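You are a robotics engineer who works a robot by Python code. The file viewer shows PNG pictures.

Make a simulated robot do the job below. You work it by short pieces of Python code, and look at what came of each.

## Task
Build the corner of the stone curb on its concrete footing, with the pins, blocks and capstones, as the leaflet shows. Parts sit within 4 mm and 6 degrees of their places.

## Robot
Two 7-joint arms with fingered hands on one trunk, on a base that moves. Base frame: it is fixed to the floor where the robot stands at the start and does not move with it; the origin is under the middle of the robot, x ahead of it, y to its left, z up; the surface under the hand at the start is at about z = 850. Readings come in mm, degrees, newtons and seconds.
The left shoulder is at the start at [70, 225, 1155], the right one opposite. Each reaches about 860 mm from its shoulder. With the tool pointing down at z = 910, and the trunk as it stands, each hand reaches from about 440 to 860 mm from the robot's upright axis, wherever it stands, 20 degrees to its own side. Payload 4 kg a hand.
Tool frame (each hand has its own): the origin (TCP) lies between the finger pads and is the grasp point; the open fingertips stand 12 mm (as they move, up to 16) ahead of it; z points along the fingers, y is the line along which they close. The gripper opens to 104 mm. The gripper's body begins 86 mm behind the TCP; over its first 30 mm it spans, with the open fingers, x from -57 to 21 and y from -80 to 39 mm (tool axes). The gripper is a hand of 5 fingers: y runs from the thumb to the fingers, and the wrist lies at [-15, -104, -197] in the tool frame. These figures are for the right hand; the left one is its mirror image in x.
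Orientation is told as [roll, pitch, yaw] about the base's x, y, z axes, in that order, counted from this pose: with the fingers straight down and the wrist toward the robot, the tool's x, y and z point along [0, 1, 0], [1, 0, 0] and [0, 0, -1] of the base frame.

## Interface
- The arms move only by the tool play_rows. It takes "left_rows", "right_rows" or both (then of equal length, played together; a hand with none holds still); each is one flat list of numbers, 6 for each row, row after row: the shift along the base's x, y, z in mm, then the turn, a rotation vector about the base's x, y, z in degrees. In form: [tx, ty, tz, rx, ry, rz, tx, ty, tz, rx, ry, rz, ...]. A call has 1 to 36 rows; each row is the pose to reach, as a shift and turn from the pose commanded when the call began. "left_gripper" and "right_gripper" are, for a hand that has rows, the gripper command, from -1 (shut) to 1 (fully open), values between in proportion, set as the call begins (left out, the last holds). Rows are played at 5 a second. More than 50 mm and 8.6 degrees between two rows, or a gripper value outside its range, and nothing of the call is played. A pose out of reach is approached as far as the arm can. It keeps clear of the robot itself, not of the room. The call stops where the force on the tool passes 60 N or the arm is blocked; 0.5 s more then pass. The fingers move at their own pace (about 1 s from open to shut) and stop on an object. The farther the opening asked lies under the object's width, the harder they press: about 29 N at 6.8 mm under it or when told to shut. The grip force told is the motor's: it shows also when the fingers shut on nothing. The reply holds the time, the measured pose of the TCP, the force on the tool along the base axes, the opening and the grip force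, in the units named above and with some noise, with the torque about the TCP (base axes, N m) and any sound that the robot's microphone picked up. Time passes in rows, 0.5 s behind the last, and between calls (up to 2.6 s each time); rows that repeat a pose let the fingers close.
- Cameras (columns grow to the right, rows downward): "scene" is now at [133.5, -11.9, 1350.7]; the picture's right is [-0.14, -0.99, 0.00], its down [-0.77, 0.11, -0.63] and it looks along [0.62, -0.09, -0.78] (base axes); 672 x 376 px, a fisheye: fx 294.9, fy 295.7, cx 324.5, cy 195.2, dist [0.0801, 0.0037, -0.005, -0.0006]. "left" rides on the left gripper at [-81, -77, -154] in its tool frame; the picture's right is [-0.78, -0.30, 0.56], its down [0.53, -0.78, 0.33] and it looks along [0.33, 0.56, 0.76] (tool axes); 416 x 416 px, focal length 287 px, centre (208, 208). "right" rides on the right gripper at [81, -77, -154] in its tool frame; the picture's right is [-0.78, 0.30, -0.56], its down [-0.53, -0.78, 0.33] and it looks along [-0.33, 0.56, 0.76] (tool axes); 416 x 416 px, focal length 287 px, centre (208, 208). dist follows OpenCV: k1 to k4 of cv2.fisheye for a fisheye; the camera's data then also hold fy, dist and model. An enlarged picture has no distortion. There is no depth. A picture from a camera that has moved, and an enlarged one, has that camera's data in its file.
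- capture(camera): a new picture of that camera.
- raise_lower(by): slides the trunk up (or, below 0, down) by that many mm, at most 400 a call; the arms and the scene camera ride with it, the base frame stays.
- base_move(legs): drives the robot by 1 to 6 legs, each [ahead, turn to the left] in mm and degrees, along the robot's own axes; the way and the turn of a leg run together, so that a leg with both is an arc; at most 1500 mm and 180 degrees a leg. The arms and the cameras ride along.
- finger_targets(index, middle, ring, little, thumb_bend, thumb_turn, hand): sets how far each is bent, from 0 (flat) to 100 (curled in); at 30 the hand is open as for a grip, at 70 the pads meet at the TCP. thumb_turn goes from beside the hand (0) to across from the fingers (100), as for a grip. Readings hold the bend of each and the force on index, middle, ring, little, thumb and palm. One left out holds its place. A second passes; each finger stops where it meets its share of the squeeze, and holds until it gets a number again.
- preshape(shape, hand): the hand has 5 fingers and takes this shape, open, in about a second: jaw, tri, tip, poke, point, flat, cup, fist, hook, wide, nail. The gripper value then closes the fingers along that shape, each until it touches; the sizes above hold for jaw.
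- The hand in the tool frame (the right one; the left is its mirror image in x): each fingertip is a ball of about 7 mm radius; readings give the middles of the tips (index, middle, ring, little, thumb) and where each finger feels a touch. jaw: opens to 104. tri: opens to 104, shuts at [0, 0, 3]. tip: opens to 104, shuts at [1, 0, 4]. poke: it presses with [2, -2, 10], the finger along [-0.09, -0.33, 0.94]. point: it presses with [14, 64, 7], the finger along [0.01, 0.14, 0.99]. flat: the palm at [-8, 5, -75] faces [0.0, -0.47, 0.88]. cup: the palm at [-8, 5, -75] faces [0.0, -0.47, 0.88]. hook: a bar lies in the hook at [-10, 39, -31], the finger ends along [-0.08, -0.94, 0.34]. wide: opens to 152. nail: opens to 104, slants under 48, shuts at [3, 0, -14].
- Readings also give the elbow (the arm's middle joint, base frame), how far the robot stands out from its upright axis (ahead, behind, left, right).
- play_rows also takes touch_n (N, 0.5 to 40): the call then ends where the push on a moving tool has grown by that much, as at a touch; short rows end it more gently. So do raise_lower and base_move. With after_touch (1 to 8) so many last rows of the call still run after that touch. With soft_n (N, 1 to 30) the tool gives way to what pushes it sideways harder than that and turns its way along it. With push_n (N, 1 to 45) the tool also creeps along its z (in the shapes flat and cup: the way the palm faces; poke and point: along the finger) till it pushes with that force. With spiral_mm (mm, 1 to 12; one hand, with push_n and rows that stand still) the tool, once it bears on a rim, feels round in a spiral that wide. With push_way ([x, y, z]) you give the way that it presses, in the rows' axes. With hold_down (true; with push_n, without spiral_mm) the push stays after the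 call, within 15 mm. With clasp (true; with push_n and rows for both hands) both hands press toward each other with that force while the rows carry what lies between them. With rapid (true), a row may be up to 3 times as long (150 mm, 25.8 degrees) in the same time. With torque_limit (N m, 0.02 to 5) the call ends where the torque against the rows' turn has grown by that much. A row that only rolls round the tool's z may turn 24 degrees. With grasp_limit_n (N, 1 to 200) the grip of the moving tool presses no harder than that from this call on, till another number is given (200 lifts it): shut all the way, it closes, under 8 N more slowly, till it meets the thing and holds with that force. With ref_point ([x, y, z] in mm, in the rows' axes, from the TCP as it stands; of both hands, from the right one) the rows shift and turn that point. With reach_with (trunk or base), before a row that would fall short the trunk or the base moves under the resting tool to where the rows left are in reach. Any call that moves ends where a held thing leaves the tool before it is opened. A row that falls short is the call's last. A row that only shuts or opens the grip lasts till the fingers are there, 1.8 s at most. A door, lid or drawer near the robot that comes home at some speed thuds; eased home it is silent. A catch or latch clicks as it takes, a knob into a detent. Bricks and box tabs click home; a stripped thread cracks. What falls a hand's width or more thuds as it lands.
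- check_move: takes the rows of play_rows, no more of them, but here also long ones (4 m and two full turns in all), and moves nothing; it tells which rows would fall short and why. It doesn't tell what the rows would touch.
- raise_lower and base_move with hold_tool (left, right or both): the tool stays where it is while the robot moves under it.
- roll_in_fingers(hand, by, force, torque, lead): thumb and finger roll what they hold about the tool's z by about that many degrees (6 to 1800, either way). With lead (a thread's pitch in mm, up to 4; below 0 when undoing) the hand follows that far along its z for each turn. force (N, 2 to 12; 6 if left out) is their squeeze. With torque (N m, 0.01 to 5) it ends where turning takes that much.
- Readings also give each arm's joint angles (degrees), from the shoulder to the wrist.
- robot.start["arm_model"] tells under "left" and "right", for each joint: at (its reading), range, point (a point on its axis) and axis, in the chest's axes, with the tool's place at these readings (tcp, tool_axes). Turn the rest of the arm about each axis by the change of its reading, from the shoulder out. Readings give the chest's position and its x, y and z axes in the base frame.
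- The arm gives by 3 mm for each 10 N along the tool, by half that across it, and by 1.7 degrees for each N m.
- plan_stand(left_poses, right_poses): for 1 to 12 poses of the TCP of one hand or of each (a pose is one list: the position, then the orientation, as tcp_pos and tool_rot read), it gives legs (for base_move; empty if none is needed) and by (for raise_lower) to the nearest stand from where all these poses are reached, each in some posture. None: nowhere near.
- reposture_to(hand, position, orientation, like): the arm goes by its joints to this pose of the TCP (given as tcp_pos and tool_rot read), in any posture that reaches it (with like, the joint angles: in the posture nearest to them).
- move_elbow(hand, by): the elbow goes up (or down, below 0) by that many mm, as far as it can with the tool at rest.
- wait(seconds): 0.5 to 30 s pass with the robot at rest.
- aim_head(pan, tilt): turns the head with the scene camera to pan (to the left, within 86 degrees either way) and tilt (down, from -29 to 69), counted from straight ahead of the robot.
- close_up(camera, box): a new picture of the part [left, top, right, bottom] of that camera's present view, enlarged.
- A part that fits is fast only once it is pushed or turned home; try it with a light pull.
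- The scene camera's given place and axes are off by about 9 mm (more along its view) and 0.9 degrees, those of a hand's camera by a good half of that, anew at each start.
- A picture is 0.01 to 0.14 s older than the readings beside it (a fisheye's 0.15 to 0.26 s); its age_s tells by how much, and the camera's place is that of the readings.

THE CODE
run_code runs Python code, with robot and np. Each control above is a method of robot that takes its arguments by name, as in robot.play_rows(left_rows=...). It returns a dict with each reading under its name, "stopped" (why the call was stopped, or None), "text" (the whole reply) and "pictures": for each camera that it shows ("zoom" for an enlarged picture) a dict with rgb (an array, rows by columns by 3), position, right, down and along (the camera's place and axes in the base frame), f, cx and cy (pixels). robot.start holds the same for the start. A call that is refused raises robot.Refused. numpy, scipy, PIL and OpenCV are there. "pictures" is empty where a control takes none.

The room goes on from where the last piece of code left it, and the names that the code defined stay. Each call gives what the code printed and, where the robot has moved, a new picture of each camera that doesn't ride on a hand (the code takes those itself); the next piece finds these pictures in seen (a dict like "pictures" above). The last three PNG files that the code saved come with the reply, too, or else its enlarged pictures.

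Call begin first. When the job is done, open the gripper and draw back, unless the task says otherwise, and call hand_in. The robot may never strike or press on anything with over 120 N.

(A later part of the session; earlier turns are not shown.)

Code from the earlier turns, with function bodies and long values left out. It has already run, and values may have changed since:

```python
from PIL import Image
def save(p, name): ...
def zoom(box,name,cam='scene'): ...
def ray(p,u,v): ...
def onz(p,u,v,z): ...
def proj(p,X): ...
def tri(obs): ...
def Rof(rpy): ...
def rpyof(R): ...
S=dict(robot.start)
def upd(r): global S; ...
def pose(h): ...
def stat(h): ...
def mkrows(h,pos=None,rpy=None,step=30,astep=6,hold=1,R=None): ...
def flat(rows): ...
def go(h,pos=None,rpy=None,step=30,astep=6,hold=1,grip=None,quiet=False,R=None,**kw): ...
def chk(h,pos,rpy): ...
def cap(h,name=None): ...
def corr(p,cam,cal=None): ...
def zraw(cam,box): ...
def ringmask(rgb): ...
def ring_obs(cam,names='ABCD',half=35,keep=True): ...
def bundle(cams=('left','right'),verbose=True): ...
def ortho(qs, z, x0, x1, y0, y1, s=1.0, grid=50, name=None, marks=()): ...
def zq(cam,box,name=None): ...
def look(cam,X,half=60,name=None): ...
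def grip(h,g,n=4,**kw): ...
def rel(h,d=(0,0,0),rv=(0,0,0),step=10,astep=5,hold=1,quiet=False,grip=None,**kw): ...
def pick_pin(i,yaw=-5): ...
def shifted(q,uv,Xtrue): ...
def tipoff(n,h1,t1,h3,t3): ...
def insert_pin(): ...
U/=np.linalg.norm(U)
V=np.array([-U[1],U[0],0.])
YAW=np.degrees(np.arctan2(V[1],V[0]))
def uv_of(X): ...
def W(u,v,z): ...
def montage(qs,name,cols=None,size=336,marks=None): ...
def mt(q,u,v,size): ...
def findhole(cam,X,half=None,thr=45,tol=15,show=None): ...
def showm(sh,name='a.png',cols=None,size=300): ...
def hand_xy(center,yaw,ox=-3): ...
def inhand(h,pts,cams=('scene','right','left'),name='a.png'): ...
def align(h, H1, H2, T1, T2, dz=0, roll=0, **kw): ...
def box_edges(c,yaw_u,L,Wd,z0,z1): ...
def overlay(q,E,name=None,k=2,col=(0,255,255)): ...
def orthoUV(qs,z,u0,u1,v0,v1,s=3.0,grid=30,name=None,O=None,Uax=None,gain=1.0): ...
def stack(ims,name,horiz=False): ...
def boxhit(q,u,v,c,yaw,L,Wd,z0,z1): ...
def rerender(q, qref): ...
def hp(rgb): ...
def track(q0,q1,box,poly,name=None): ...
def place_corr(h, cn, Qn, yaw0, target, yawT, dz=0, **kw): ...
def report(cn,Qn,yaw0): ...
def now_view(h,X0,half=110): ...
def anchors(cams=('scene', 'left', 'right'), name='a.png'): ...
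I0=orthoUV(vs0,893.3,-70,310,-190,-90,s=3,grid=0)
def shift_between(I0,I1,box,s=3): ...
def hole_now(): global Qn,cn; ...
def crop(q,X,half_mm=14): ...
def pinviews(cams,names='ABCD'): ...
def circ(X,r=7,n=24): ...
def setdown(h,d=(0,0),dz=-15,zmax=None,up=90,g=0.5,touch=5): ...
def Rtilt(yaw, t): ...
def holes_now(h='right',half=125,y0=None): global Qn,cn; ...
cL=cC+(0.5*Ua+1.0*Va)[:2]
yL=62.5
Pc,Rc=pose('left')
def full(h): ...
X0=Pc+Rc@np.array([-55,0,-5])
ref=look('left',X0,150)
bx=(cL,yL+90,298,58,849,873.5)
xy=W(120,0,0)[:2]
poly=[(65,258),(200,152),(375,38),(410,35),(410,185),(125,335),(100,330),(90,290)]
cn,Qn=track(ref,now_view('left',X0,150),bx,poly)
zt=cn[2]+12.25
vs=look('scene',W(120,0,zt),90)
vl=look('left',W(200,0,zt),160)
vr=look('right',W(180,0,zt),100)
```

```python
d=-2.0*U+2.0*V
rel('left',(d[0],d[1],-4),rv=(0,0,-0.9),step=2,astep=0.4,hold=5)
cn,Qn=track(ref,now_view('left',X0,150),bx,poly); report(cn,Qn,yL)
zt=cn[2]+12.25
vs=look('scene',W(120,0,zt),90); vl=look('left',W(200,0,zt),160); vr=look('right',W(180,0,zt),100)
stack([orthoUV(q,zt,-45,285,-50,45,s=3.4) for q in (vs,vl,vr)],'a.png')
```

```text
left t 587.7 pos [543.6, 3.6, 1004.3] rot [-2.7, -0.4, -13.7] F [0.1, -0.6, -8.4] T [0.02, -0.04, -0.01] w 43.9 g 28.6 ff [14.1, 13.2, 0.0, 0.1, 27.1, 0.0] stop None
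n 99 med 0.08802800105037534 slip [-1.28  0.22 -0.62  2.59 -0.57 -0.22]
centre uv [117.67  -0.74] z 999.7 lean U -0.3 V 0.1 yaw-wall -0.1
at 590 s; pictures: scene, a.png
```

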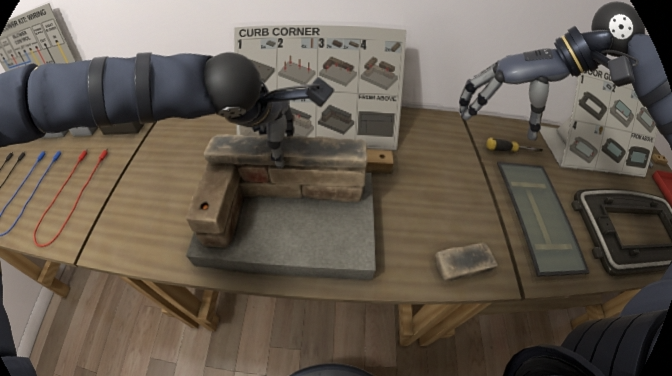

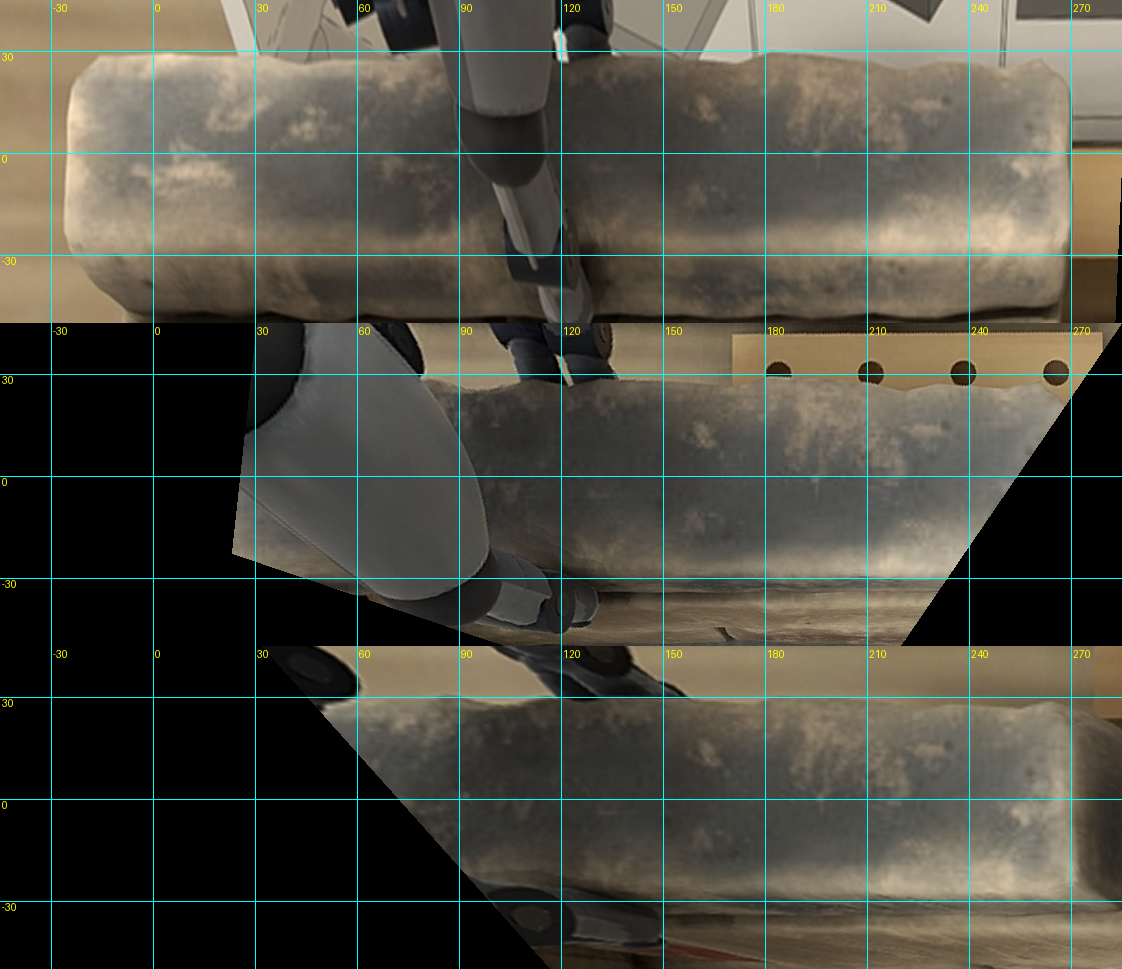

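```python
r=rel('left',(0,0,-11),step=1,hold=0,touch_n=6)
z=S['left_tcp_pos'][2]; print(z)
r=rel('left',(0,0,-1.5),step=1,hold=3); print(S['left_mean force'])
cn,Qn=track(ref,now_view('left',X0,150),bx,poly); report(cn,Qn,yL)
assert z<1002
grip('left',0.4,n=4); stat('left')
rel('left',(0,0,70),step=8,hold=0)
go('left',[470,280,1110],[0,0,-65],step=25,hold=3)
zt=1007.8
vs=look('scene',W(120,-30,zt),95); vl=look('left',W(60,-30,zt),130); vr=look('right',W(180,0,zt),100)
stack([orthoUV(vs,zt,-45,285,-50,45,s=3.4),orthoUV(vl,zt,-45,285,-50,45,s=3.4),orthoUV(vr,zt,-45,285,-50,45,s=3.4)],'a.png')
save(vs,'b.png')
```

```text
left t 594.2 pos [543.2, 4.0, 1001.0] rot [-2.7, -0.4, -13.7] F [0.4, -0.4, -5.6] T [0.08, -0.06, 0.03] w 43.9 g 28.8 ff [14.1, 13.6, 0.1, 0.0, 27.3, 0.0] stop stopped in row 9 (left hand): the force on the tool changed by as much as was asked; the commanded pose now lies on the row's line, as far along as the tool got
1001.0
left t 595.4 pos [543.2, 3.8, 1000.7] rot [-2.7, -0.4, -13.9] F [1.7, 0.7, -2.7] T [0.02, -0.02, -0.02] w 44.3 g 29.4 ff [14.2, 15.0, 0.0, 0.0, 28.0, 0.0] stop None
[0.84, 0.5, -3.71]
n 96 med 0.09478485010905047 slip [-1.21  0.38 -0.24  2.8  -1.03 -0.16]
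centre uv [117.81  -0.15] z 997.1 lean U 0.3 V -0.4 yaw-wall -0.2
left t 600.1 pos [542.8, 4.6, 1000.5] rot [-2.8, -0.3, -13.9] F [1.0, 0.0, -0.2] T [-0.01, 0.0, -0.04] w 75.6 g 0.0 ff [0.0, 0.0, 0.1, 0.0, 0.0, 0.0] stop None
left t 602.4 pos [543.4, 4.0, 1068.5] rot [-2.8, -0.3, -13.9] F [-0.3, -0.3, 0.2] T [0.01, -0.01, 0.01] w 75.6 g 0.0 ff [0.0, 0.1, 0.0, 0.1, 0.1, 0.0] stop None
left t 605.6 pos [470.4, 280.6, 1110.1] rot [0.4, -0.1, -64.8] F [-0.2, -0.6, 0.1] T [0.01, -0.02, 0.03] w 75.6 g 0.0 ff [0.0, 0.1, 0.0, 0.0, 0.0, 0.0] stop None
at 607 s; pictures: scene, a.png, b.png
```

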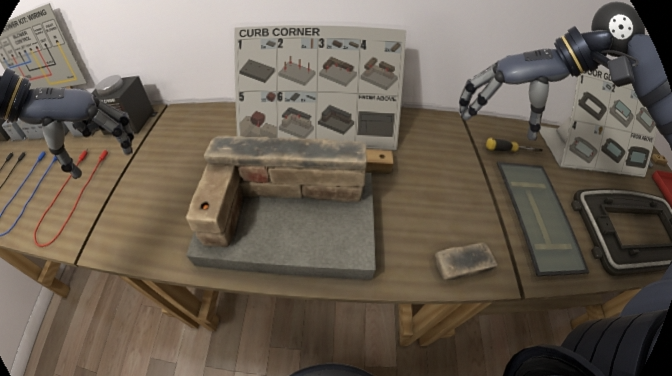

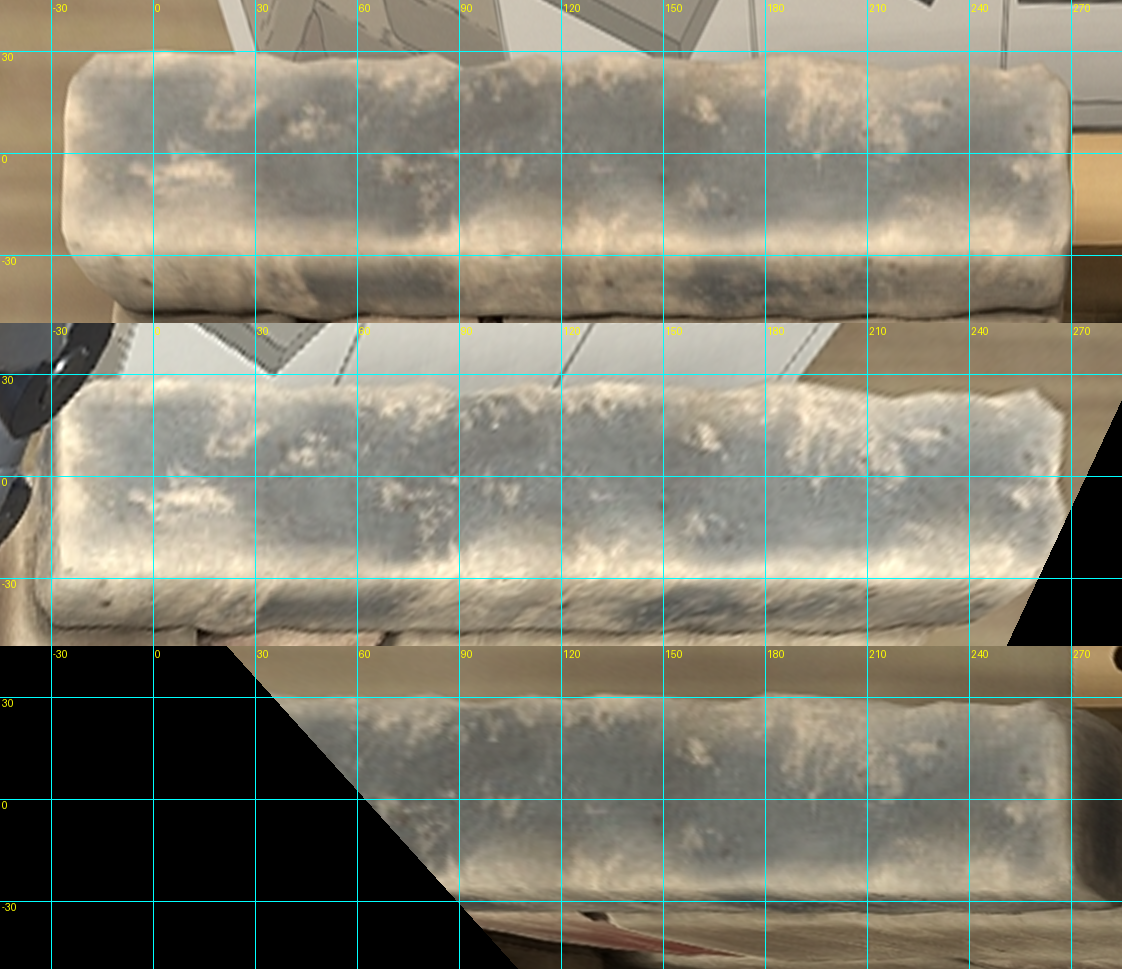

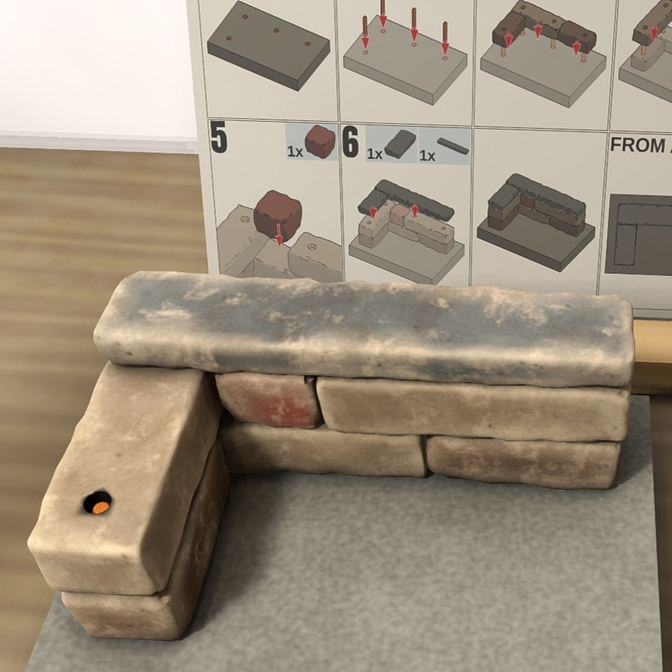

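```python
cap('right','c.png')
vA=[look('right',np.array([322,-312,872.]),85)]
vs=look('scene',[322,-312,870],42)
r=upd(robot.raise_lower(by=110)); print(r['stopped'],r['chest position']); stat('right'); stat('left')
for pos,rpy in [([322,-312,866],[0,0,0]),([322,-312,980],[0,0,0]),([340,-360,1020],[0,0,60]),([481.6,140.8,1001],[0,0,76.2])]:
    print(pos,rpy,chk('right',pos,rpy).split('\n')[0])
stack([Image.fromarray(ortho(q,873.5,270,380,-390,-230,s=3.6,grid=20)) for q in (vA,vs)],'a.png',True)
```

```text
None [1.0, -0.5, 1283.1]
right t 612.5 pos [438.5, -339.3, 1218.8] rot [0.2, 0.0, 55.0] F [-0.2, 0.0, 0.3] T [-0.01, 0.01, 0.01] w 98.1 g 0.0 ff [0.0, 0.1, 0.1, 0.0, 0.0, 0.0] stop None
left t 612.5 pos [469.7, 281.1, 1219.5] rot [0.4, -0.1, -64.7] F [0.0, 0.1, -0.1] T [-0.03, 0.0, -0.03] w 75.6 g 0.0 ff [0.0, 0.0, 0.0, 0.1, 0.0, 0.0] stop None
[322, -312, 866] [0, 0, 0] every row is in reach
[322, -312, 980] [0, 0, 0] right hand would fall short: row 4, 5 (row 4: joint 4 at its end (1 is at the shoulder); short by 23.0 mm and 5.0 degrees; the last pose is in reach with the trunk moved by 50.0 mm; with reach_with the robot looks for a place from which the rows are in reach)
[340, -360, 1020] [0, 0, 60] every row is in reach
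[481.6, 140.8, 1001] [0, 0, 76.2] every row is in reach
at 613 s; pictures: scene, c.png, a.png
```

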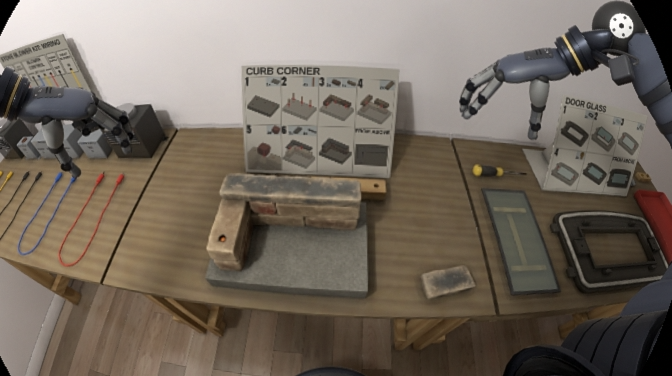

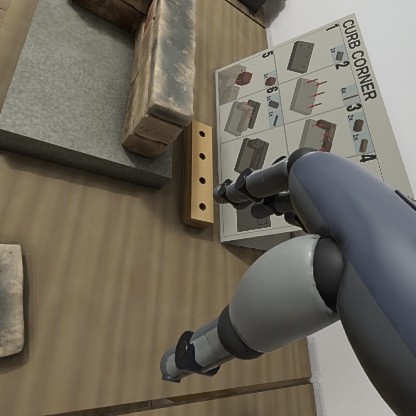

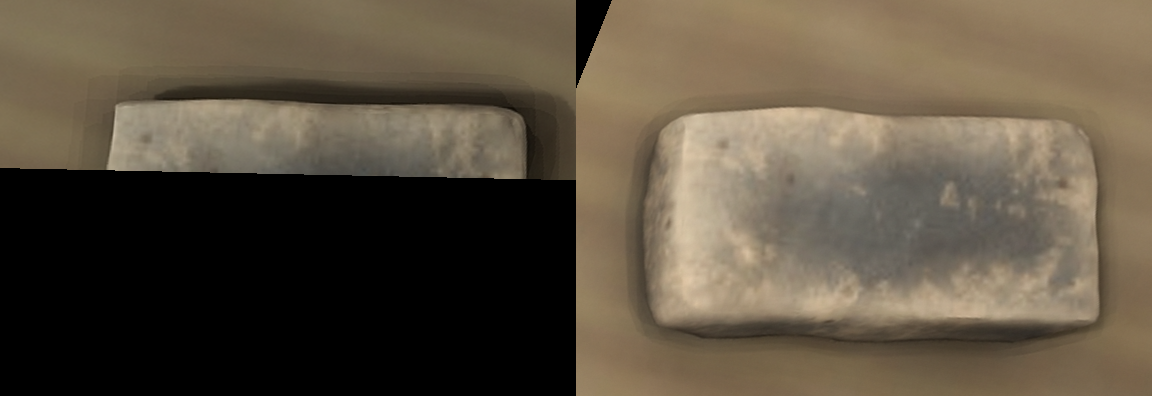

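```python
r=upd(robot.raise_lower(by=55)); print(r['stopped'],r['chest position'])
go('right',[335,-360,1020],[0,0,60],step=25,hold=3)
cap('right','b.png')
vA=[look('right',np.array([320,-317,872.]),85)]
vs=look('scene',[320,-317,870],38)
cC=np.array([320.5,-317.0]); ang=-91.0
Ua=np.array([np.cos(np.radians(ang)),np.sin(np.radians(ang)),0])
stack([orthoUV(q,873.5,-72,72,-45,45,s=4.2,O=cC,Uax=Ua) for q in (vA,vs)],'a.png',True)
for pos,rpy in [([320,-317,866],[0,0,0]),([320,-317,950],[0,0,0]),([481.6,140.8,1001],[0,0,76.2])]:
    print(pos,rpy,chk('right',pos,rpy).split('\n')[0])
```

```text
None [0.5, -0.7, 1338.5]
right t 619.6 pos [334.1, -358.9, 1021.4] rot [-0.1, 0.0, 59.8] F [1.0, 1.3, 0.0] T [-0.01, -0.02, 0.01] w 98.1 g 0.0 ff [0.0, 0.0, 0.1, 0.1, 0.0, 0.0] stop None
[320, -317, 866] [0, 0, 0] every row is in reach
[320, -317, 950] [0, 0, 0] every row is in reach
[481.6, 140.8, 1001] [0, 0, 76.2] every row is in reach
at 622 s; pictures: scene, b.png, a.png
```

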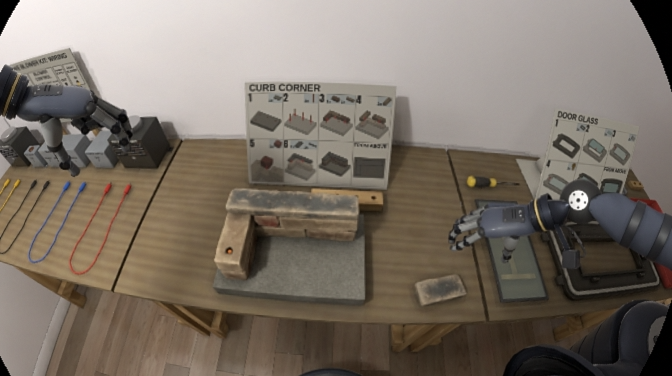

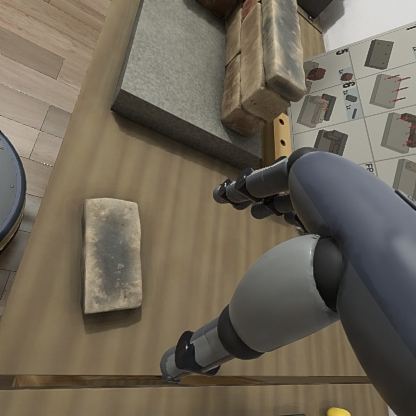

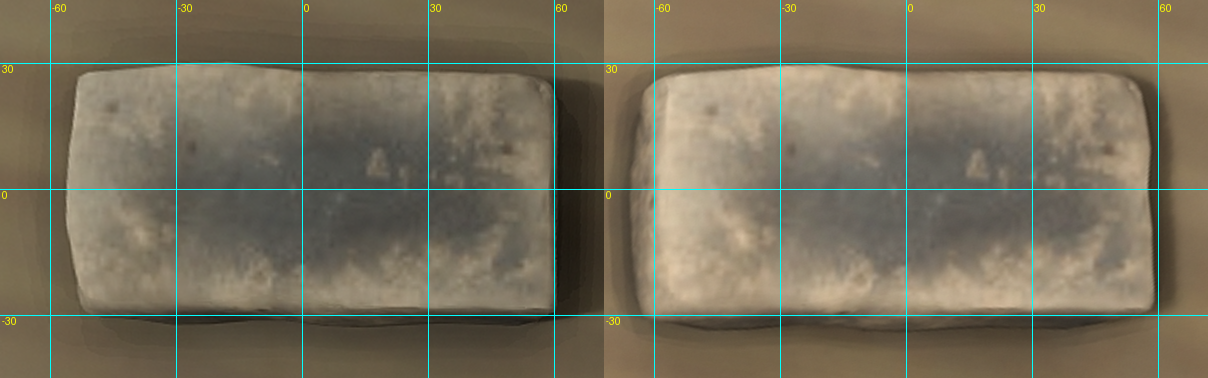

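```python
cL=cC+(1.0*Ua+0.3*np.array([-Ua[1],Ua[0],0]))[:2]; yL=-1.3
upd(robot.preshape(shape='tri',hand='right'))
go('right',[*cL,940],[0,0,yL],step=15,astep=5,hold=1,grip=0.55)
go('right',[*cL,895],[0,0,yL],step=10,hold=2)
r=go('right',[*cL,866],[0,0,yL],step=3,hold=2,touch_n=3)
Pc,Rc=pose('right'); print('offset in tool',Rc.T@(np.r_[cL,861]-Pc))
X0=Pc+Rc@np.array([25,0,-5])
ref=look('right',X0,105)
bx=(cL,yL+90,118,58,849,873.5); c0=np.r_[cL,861.25]
overlay(ref,box_edges(*bx),'b.png',2)
r=grip('right',-1,n=6); stat('right'); print(S['right_fingertips'],S['right_touch'])
rel('right',(0,0,30),step=5,hold=4)
print(S['right_mean force'],S['right_wrist_torque'],S['right_fingertips'],S['right_touch'])
save(now_view('right',X0,105),'a.png')
```

```text
right t 628.1 pos [321.4, -318.6, 940.4] rot [0.2, -0.3, -1.1] F [0.3, 0.3, -0.1] T [0.03, 0.01, 0.03] w 80.0 g 0.1 ff [0.0, 0.1, 0.0, 0.0, 0.1, 0.0] stop None
right t 629.6 pos [320.2, -318.4, 894.7] rot [-0.3, 0.3, -1.1] F [-0.4, -0.4, 0.0] T [0.01, -0.02, -0.02] w 80.0 g 0.2 ff [0.0, 0.0, 0.0, 0.1, 0.0, 0.1] stop None
right t 632.2 pos [321.1, -316.6, 863.8] rot [0.4, 0.3, -1.5] F [-0.2, -0.1, -0.2] T [0.05, -0.03, -0.02] w 80.0 g 0.1 ff [0.1, 0.0, 0.0, 0.0, 0.1, 0.0] stop None
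offset in tool [-1.43 -0.27  2.79]
right t 635.0 pos [321.1, -317.1, 863.8] rot [0.2, -0.1, -1.5] F [0.0, -1.0, 0.2] T [0.03, 0.12, -0.01] w 46.6 g 28.8 ff [14.6, 14.1, 0.0, 0.0, 28.8, 0.1] stop None
[[8.0, 33.2, 4.4], [-9.0, 33.8, 4.1], [-25.5, -5.1, -65.0], [-37.8, -5.6, -69.7], [0.2, -33.0, 3.3]] [[7.8, 30.3, 3.9], [-8.4, 29.6, 4.2], None, None, [-0.1, -29.9, 3.0]]
right t 637.1 pos [321.8, -318.3, 894.8] rot [0.2, -0.2, -1.5] F [0.3, -0.8, -3.3] T [-0.01, -0.03, -0.03] w 46.6 g 28.7 ff [14.4, 14.0, 0.0, 0.0, 28.4, 0.1] stop None
[-0.08, 0.03, -3.64] [-0.01, -0.03, -0.03] [[8.0, 33.2, 4.4], [-9.0, 33.8, 4.1], [-24.9, -3.7, -66.0], [-37.8, -5.6, -69.7], [0.2, -33.0, 3.3]] [[7.5, 30.5, 4.4], [-9.6, 30.7, 4.3], None, None, [-1.1, -29.2, 3.1]]
at 637 s; pictures: scene, b.png, a.png
```

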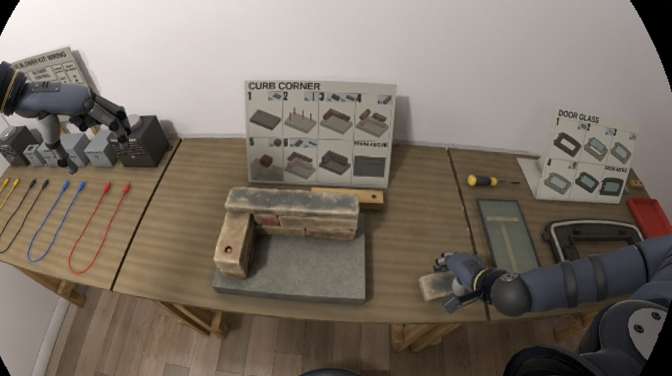

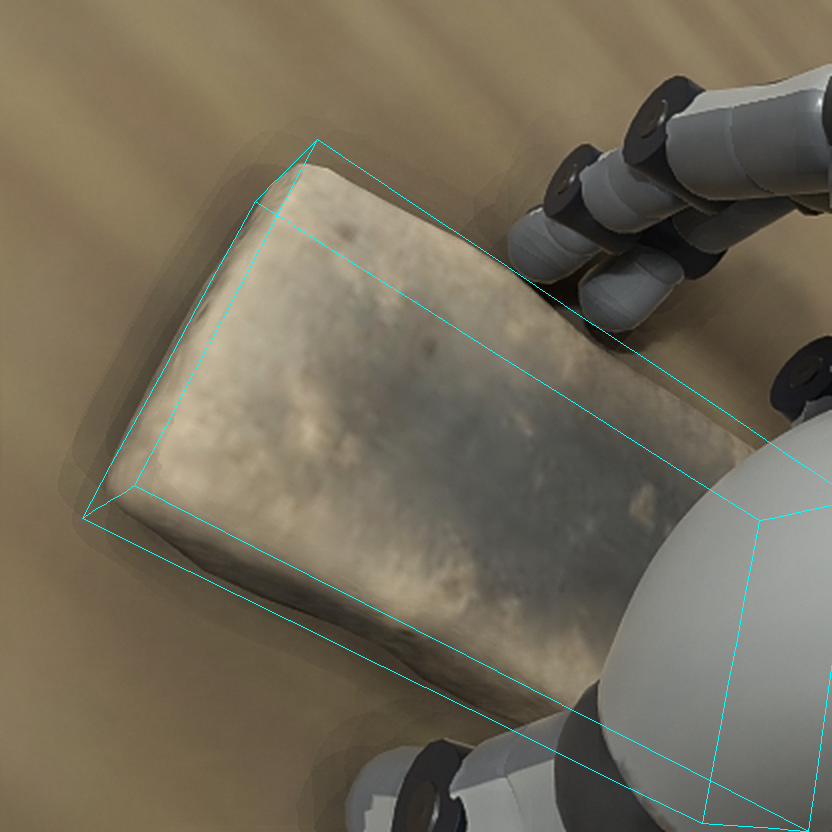

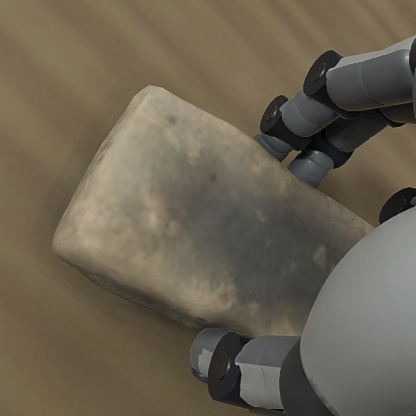

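```python
rel('right',(0,0,50),step=12,hold=0)
go('right',[400,-300,1055],[0,0,30],step=18,astep=4,hold=0)
print(chk('left',[470,340,1120],[0,0,-75]).split('\n')[0])
go('left',[470,340,1120],[0,0,-75],step=25,hold=0)
xy=W(0,-96,0)[:2]
print(chk('right',[*xy,1050],[0,0,YAW+90]).split('\n')[0])
go('right',[*xy,1050],[0,0,YAW+90],step=20,astep=4,hold=0)
go('right',[*xy,1028],[0,0,YAW+90],step=8,hold=4)
poly=[(152,92),(260,150),(360,228),(310,290),(295,335),(230,325),(62,250),(100,160)]
cn,Qn=track(ref,now_view('right',X0,105),bx,poly,'c.png'); report(cn,Qn,yL-90)
zt=cn[2]+12.25
def three(zt,name='a.png'):
    vs=look('scene',W(0,-80,zt),45); vr=look('right',W(0,-110,zt),140); vl=look('left',W(0,-70,zt),80)
    stack([orthoUV(q,zt,-50,55,-170,0,s=3.8) for q in (vs,vr,vl)],name,True); return vs,vr,vl
vs,vr,vl=three(zt)
```

```text
right t 638.5 pos [321.5, -318.1, 945.7] rot [0.2, -0.2, -1.5] F [0.3, 0.7, -3.8] T [-0.01, 0.0, -0.04] w 46.6 g 29.2 ff [14.4, 14.1, 0.0, 0.1, 28.4, 0.1] stop None
right t 640.6 pos [399.8, -299.1, 1053.8] rot [0.1, 0.1, 30.3] F [0.0, -0.3, -4.0] T [0.0, 0.01, 0.01] w 46.3 g 29.7 ff [14.3, 14.0, 0.0, 0.0, 28.5, 0.0] stop None
every row is in reach
left t 642.4 pos [470.7, 340.2, 1120.0] rot [-0.2, -0.1, -75.2] F [0.7, -0.2, 0.0] T [0.01, -0.02, 0.0] w 75.6 g 0.1 ff [0.0, 0.0, 0.1, 0.0, 0.1, 0.1] stop None
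every row is in reach
right t 647.5 pos [478.6, 143.2, 1050.3] rot [0.1, 0.3, 75.9] F [-0.2, 0.8, -3.9] T [0.02, 0.0, 0.0] w 45.5 g 28.9 ff [14.4, 13.5, 0.0, 0.0, 27.9, 0.0] stop None
right t 649.0 pos [475.9, 141.1, 1028.4] rot [-0.3, -0.3, 76.3] F [1.1, 0.2, -4.3] T [-0.03, 0.01, 0.01] w 45.8 g 29.2 ff [14.5, 13.4, 0.1, 0.0, 28.1, 0.0] stop None
n 99 med 0.13018894915475698 slip [ 0.33 -0.14 -0.92  0.03  1.43  0.01]
centre uv [  2.24 -93.06] z 1024.4 lean U 0.4 V 0.8 yaw-wall 0.2
at 649 s; pictures: scene, c.png, a.png
```

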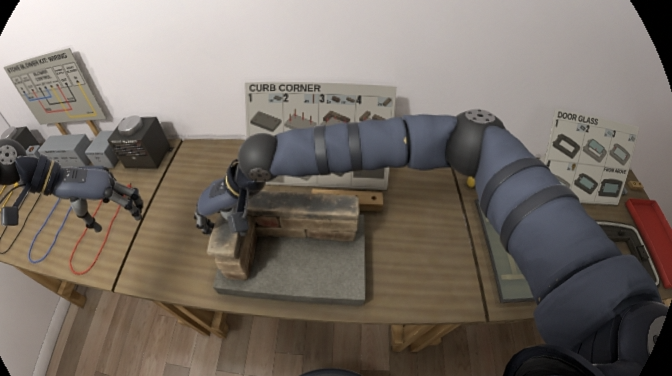

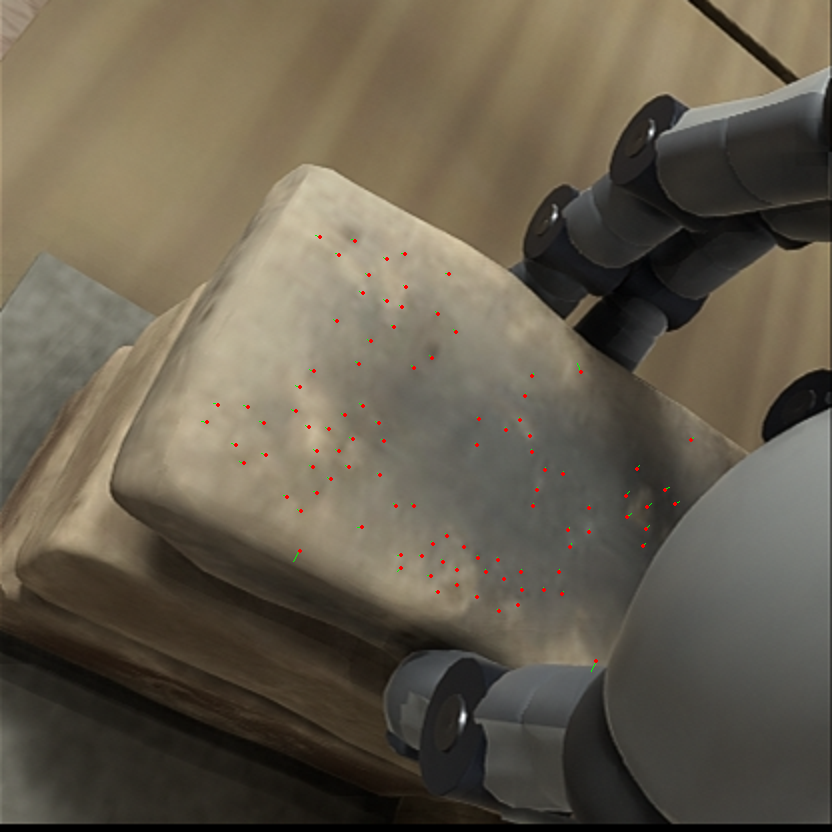

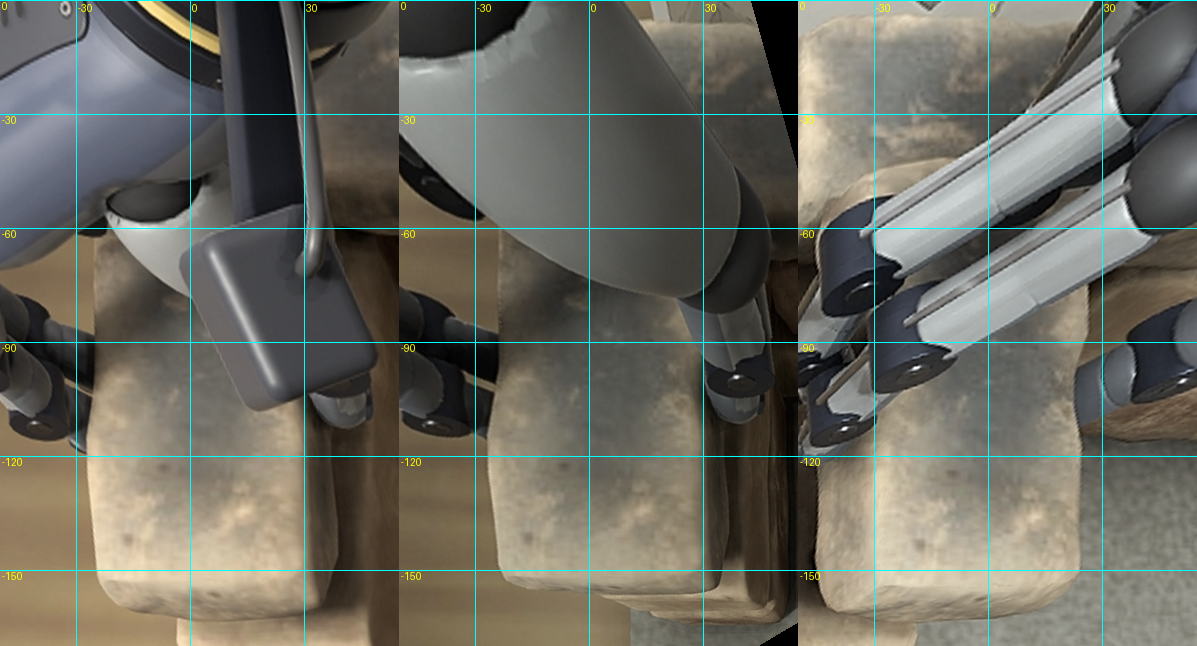

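```python
d=-2.2*U
r=rel('right',(d[0],d[1],-23),rv=0.8*U*1.0-0.4*V,step=2,hold=2,touch_n=3)
cn,Qn=track(ref,now_view('right',X0,105),bx,poly); report(cn,Qn,yL-90)
if not r['stopped']:
    d=3.5*V
    r=rel('right',(d[0],d[1],0),step=0.7,hold=3,touch_n=2)
cn,Qn=track(ref,now_view('right',X0,105),bx,poly); report(cn,Qn,yL-90)
vs,vr,vl=three(cn[2]+12.25)
```

```text
right t 652.0 pos [474.6, 143.4, 1005.5] rot [-0.7, 0.3, 76.4] F [0.6, -0.4, -3.8] T [-0.01, 0.0, 0.01] w 45.8 g 28.8 ff [14.6, 13.2, 0.0, 0.0, 27.8, 0.0] stop None
n 98 med 0.14735558575193863 slip [-0.38 -0.19 -1.    0.14  1.72 -1.16]
centre uv [ -1.1 -95. ] z 1001.3 lean U -0.2 V 0.6 yaw-wall -0.7
right t 653.8 pos [480.0, 143.9, 1004.8] rot [-0.7, 0.2, 76.3] F [-0.7, 0.0, -3.0] T [-0.03, -0.01, -0.01] w 45.4 g 28.6 ff [14.1, 14.5, 0.0, 0.1, 28.7, 0.0] stop None
n 98 med 0.1131918060992092 slip [-0.09 -0.19 -0.92  0.04  1.55  0.15]
centre uv [ -1.26 -91.47] z 1001.3 lean U -0.3 V 0.5 yaw-wall 0.5
at 654 s; pictures: scene, a.png
```

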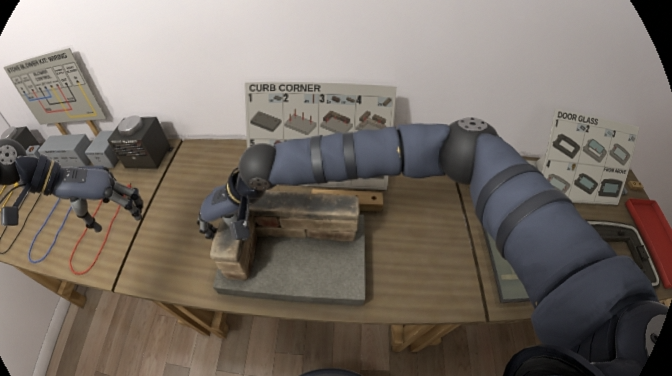

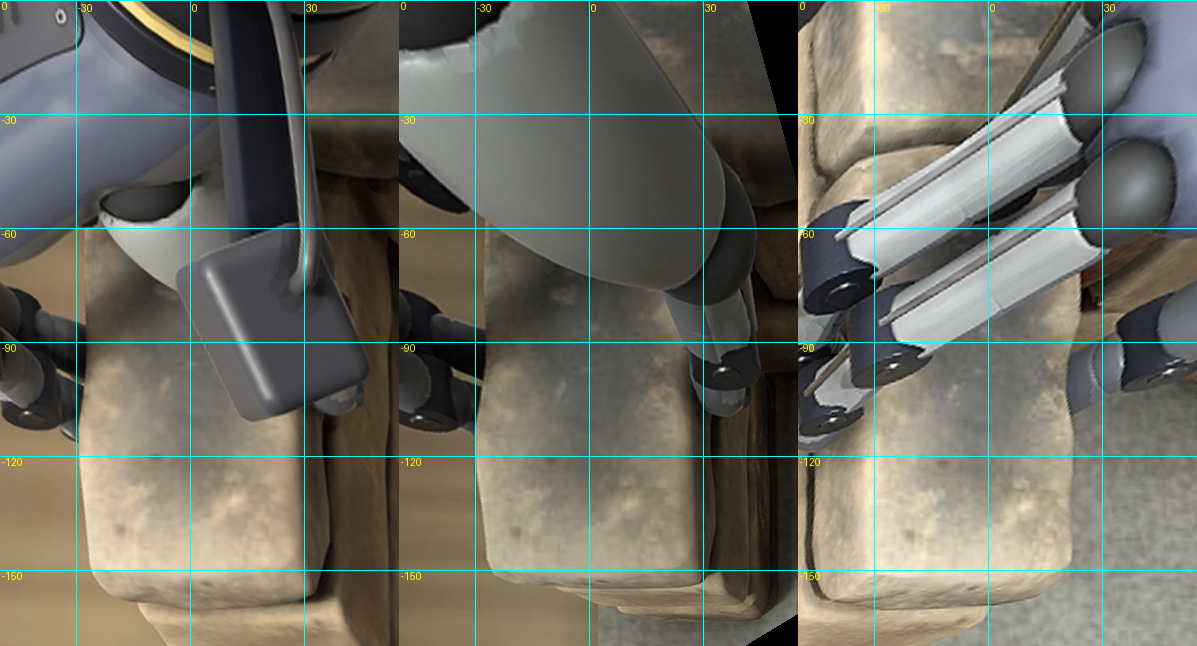

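```python
d=2.2*V+0.3*U
r=rel('right',(d[0],d[1],-1.5),step=0.7,hold=3,touch_n=2)
cn,Qn=track(ref,now_view('right',X0,105),bx,poly); report(cn,Qn,yL-90)
r=rel('right',(0,0,-9),step=1,hold=0,touch_n=3)
z=S['right_tcp_pos'][2]; print(z)
r=rel('right',(0,0,-1),step=1,hold=3); print(S['right_mean force'])
cn,Qn=track(ref,now_view('right',X0,105),bx,poly); report(cn,Qn,yL-90)
assert z<1002.5
grip('right',0.4,n=4); stat('right')
rel('right',(0,0,80),step=8,hold=0)
go('right',[420,-160,1140],[0,0,75],step=25,hold=3)
zt=1008.3
vs=look('scene',W(120,-50,zt),85); vl=look('left',W(60,-50,zt),130); vr=look('right',W(60,-50,zt),130)
orthoUV(vs,zt,-50,290,-170,50,s=3.2,name='a.png')
stack([orthoUV(q,zt,-50,60,-170,50,s=3.6) for q in (vl,vr)],'b.png',True)
```

```text
right t 655.6 pos [480.6, 142.3, 1003.4] rot [-0.7, 0.2, 76.4] F [0.5, 0.4, -3.5] T [0.05, 0.05, -0.01] w 45.4 g 28.9 ff [14.1, 14.5, 0.0, 0.1, 28.7, 0.0] stop None
n 98 med 0.1340332145195049 slip [-0.09 -0.24 -0.9  -0.03  1.59  0.14]
centre uv [ -1.47 -90.12] z 1000.2 lean U -0.2 V 0.5 yaw-wall 0.4
right t 657.3 pos [482.1, 141.5, 1000.3] rot [-0.7, 0.2, 76.4] F [0.2, 0.2, -1.5] T [0.0, 0.01, 0.02] w 45.4 g 28.0 ff [14.3, 14.2, 0.0, 0.0, 28.9, 0.1] stop stopped in row 6 (right hand): the force on the tool changed by as much as was asked; the commanded pose now lies on the row's line, as far along as the tool got
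1000.3
right t 658.3 pos [482.4, 142.5, 1000.7] rot [-0.7, 0.2, 76.4] F [-0.1, 0.5, 0.4] T [0.0, 0.0, 0.07] w 45.4 g 28.6 ff [14.3, 14.2, 0.0, 0.0, 28.8, 0.1] stop None
[-0.18, -0.49, -0.73]
n 99 med 0.12430772598695228 slip [-0.2  -0.26 -0.73 -0.11  1.04 -0.04]
centre uv [ -0.69 -89.06] z 996.4 lean U -0.3 V -0.1 yaw-wall 0.4
right t 660.1 pos [482.5, 142.6, 1000.6] rot [-0.7, 0.2, 76.4] F [0.7, 0.4, 0.3] T [-0.01, 0.03, -0.02] w 73.3 g 0.0 ff [0.0, 0.1, 0.0, 0.0, 0.0, 0.0] stop None
right t 662.8 pos [480.3, 140.7, 1079.9] rot [-0.9, 0.2, 76.2] F [0.9, -1.0, -0.3] T [0.0, 0.03, 0.02] w 73.3 g 0.1 ff [0.0, 0.0, 0.0, 0.0, 0.0, 0.0] stop None
right t 666.1 pos [420.7, -159.3, 1140.6] rot [0.1, 0.0, 75.3] F [-0.1, 0.7, -1.0] T [-0.01, -0.03, 0.02] w 73.3 g 0.0 ff [0.0, 0.0, 0.0, 0.0, 0.1, 0.0] stop None
at 666 s; pictures: scene, a.png, b.png
```

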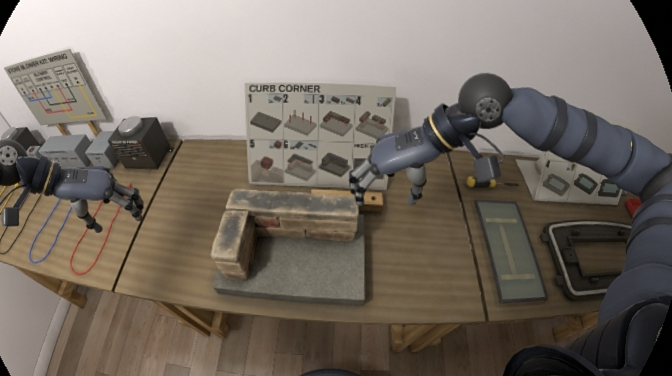

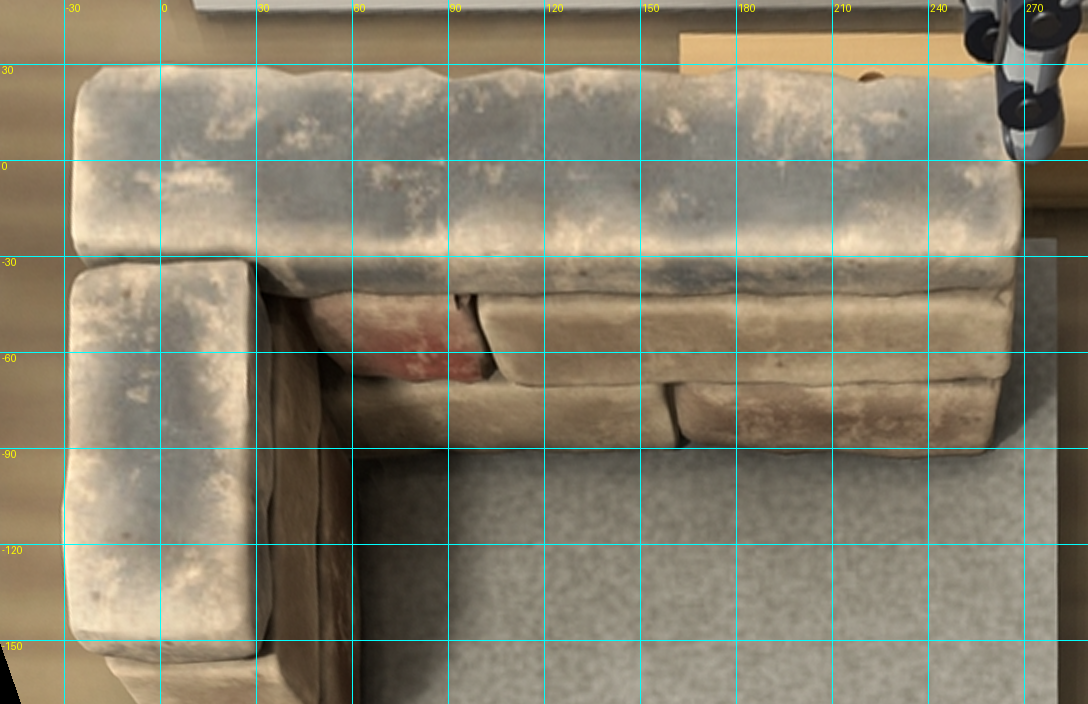

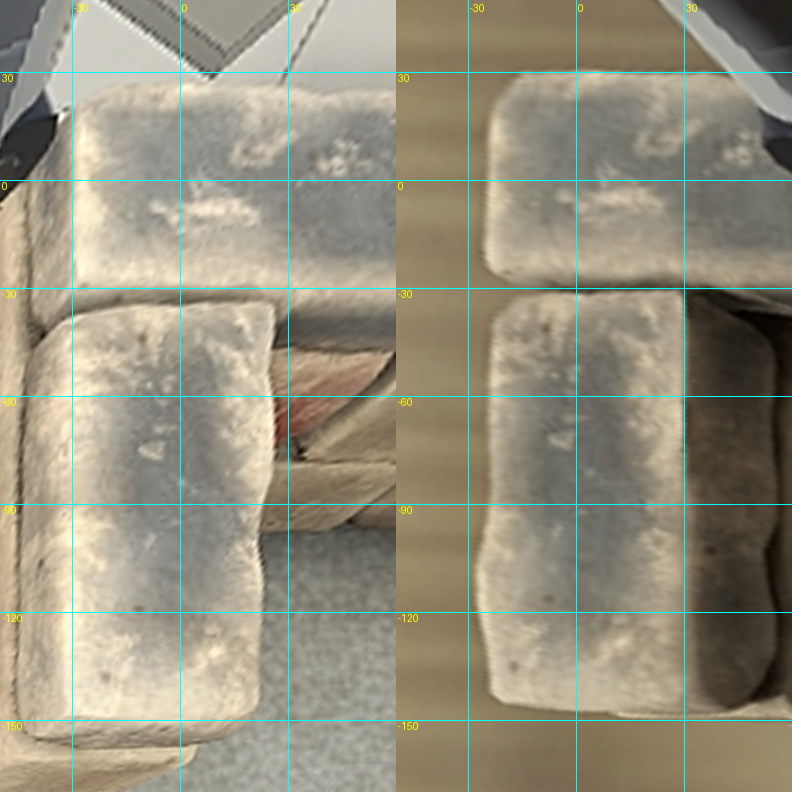

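```python
upd(robot.preshape(shape='jaw',hand='right')); upd(robot.preshape(shape='jaw',hand='left'))
go('right',[450,-380,1180],[0,0,55],step=25,hold=1,grip=1)
go('left',[440,380,1150],[0,0,-75],step=25,hold=3,grip=1)
E=[]
for c,yw,L,z0,z1 in [((60,0),90,178,893.3,938.3),((210,0),90,118,893.3,938.3),((0,-90),0,118,893.3,938.3),((0,-60),0,178,938.3,983.3),((180,0),90,178,938.3,983.3),((60,0),90,58,938.3,983.3),((120,0),90,298,983.3,1008),((0,-90),0,118,983.3,1008)]:
    E+=box_edges(W(*c,0),YAW+yw,L,58,z0,z1)
vl=look('left',W(20,-50,945),85,'b.png')
r=upd(robot.raise_lower(by=-110)); stat('left'); stat('right')
upd(robot.aim_head(pan=-3,tilt=45)); upd(robot.wait(seconds=1))
vs=look('scene',W(120,-50,935),115,'c.png'); overlay(vs,E,'a.png',None)
I1=orthoUV(vs,893.3,-70,310,-190,-90,s=3,grid=0)
print('footing shift',shift_between(I0,I1,(480,60,700,240)),shift_between(I0,I1,(850,60,1070,240)))
```

```text
right t 670.6 pos [451.0, -379.6, 1179.3] rot [-0.2, -0.1, 55.1] F [0.8, -1.2, 0.5] T [0.03, 0.01, -0.02] w 96.8 g 0.0 ff [0.0, 0.1, 0.0, 0.1, 0.0, 0.0] stop None
left t 672.0 pos [438.6, 381.5, 1151.0] rot [-0.1, 0.0, -75.1] F [0.1, -0.3, 0.5] T [-0.02, 0.0, -0.01] w 100.9 g 0.0 ff [0.0, 0.0, 0.0, 0.0, 0.0, 0.0] stop None
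left t 674.6 pos [440.5, 380.0, 1042.2] rot [-0.1, 0.0, -75.1] F [-0.7, -0.1, 0.3] T [-0.03, 0.0, -0.01] w 100.9 g 0.0 ff [0.0, 0.1, 0.0, 0.0, 0.0, 0.1] stop None
right t 674.6 pos [450.6, -378.3, 1069.6] rot [-0.2, -0.1, 55.1] F [-0.6, 0.1, -0.3] T [-0.04, 0.03, -0.01] w 96.8 g 0.0 ff [0.0, 0.1, 0.0, 0.0, 0.1, 0.0] stop None
footing shift (array([ 0.08, -0.1 ], dtype=float32), 0.9891585558730405) (array([ 0.04, -0.08], dtype=float32), 0.9906746294754316)
at 678 s; pictures: scene, b.png, c.png, a.png
```

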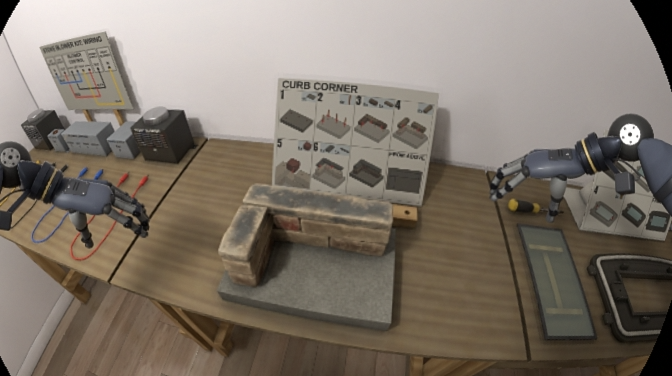

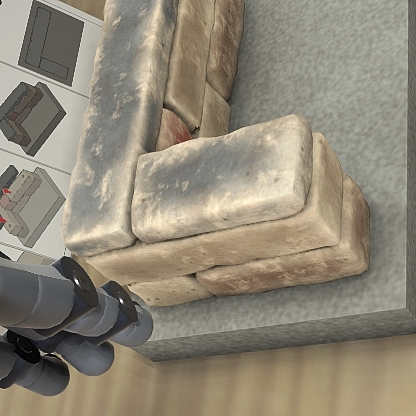

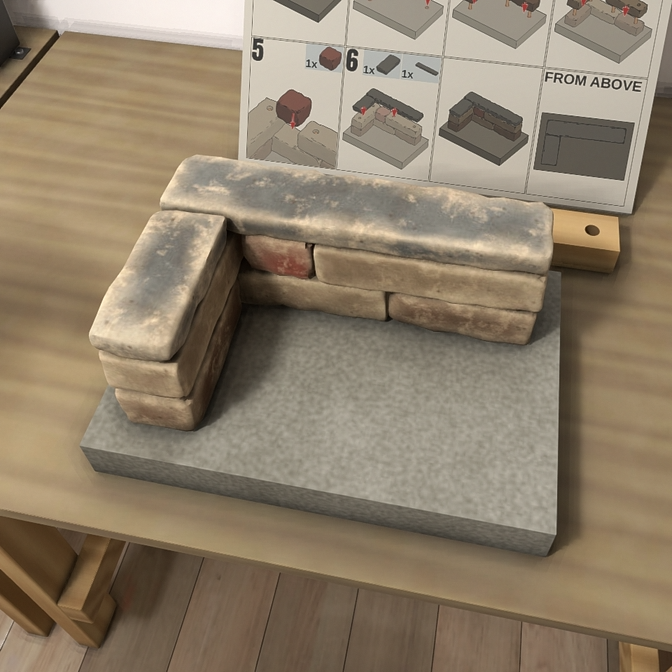

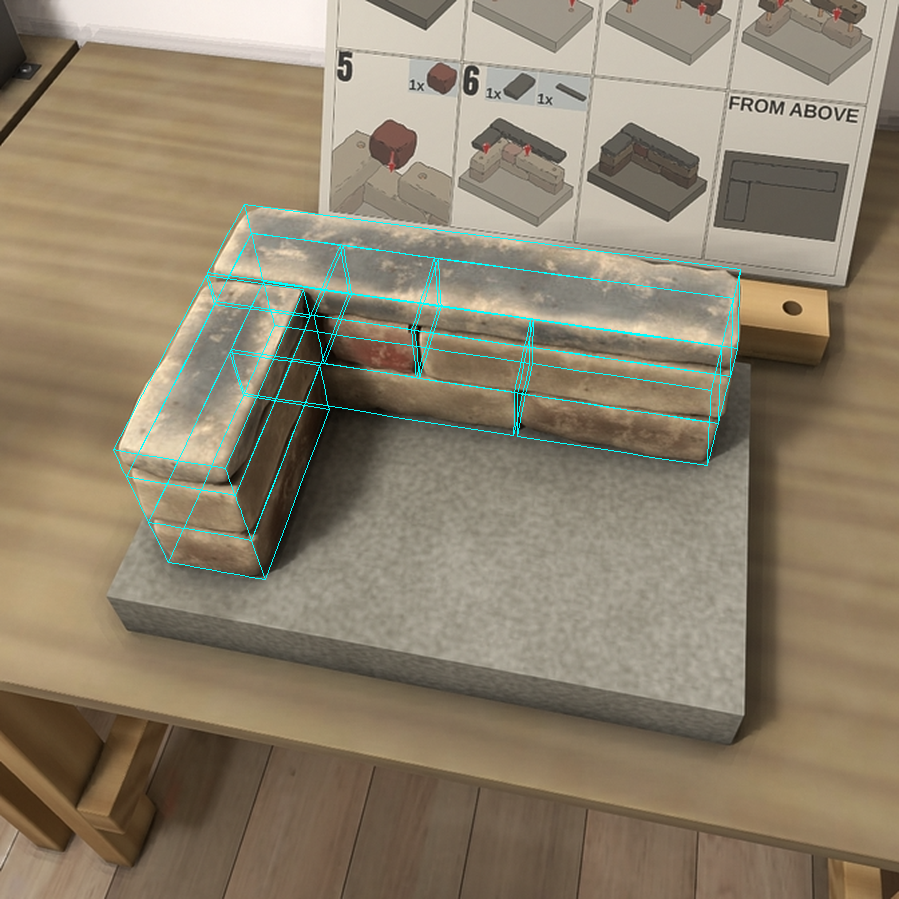

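Request:
hand_in()

```text
Handed in.
```

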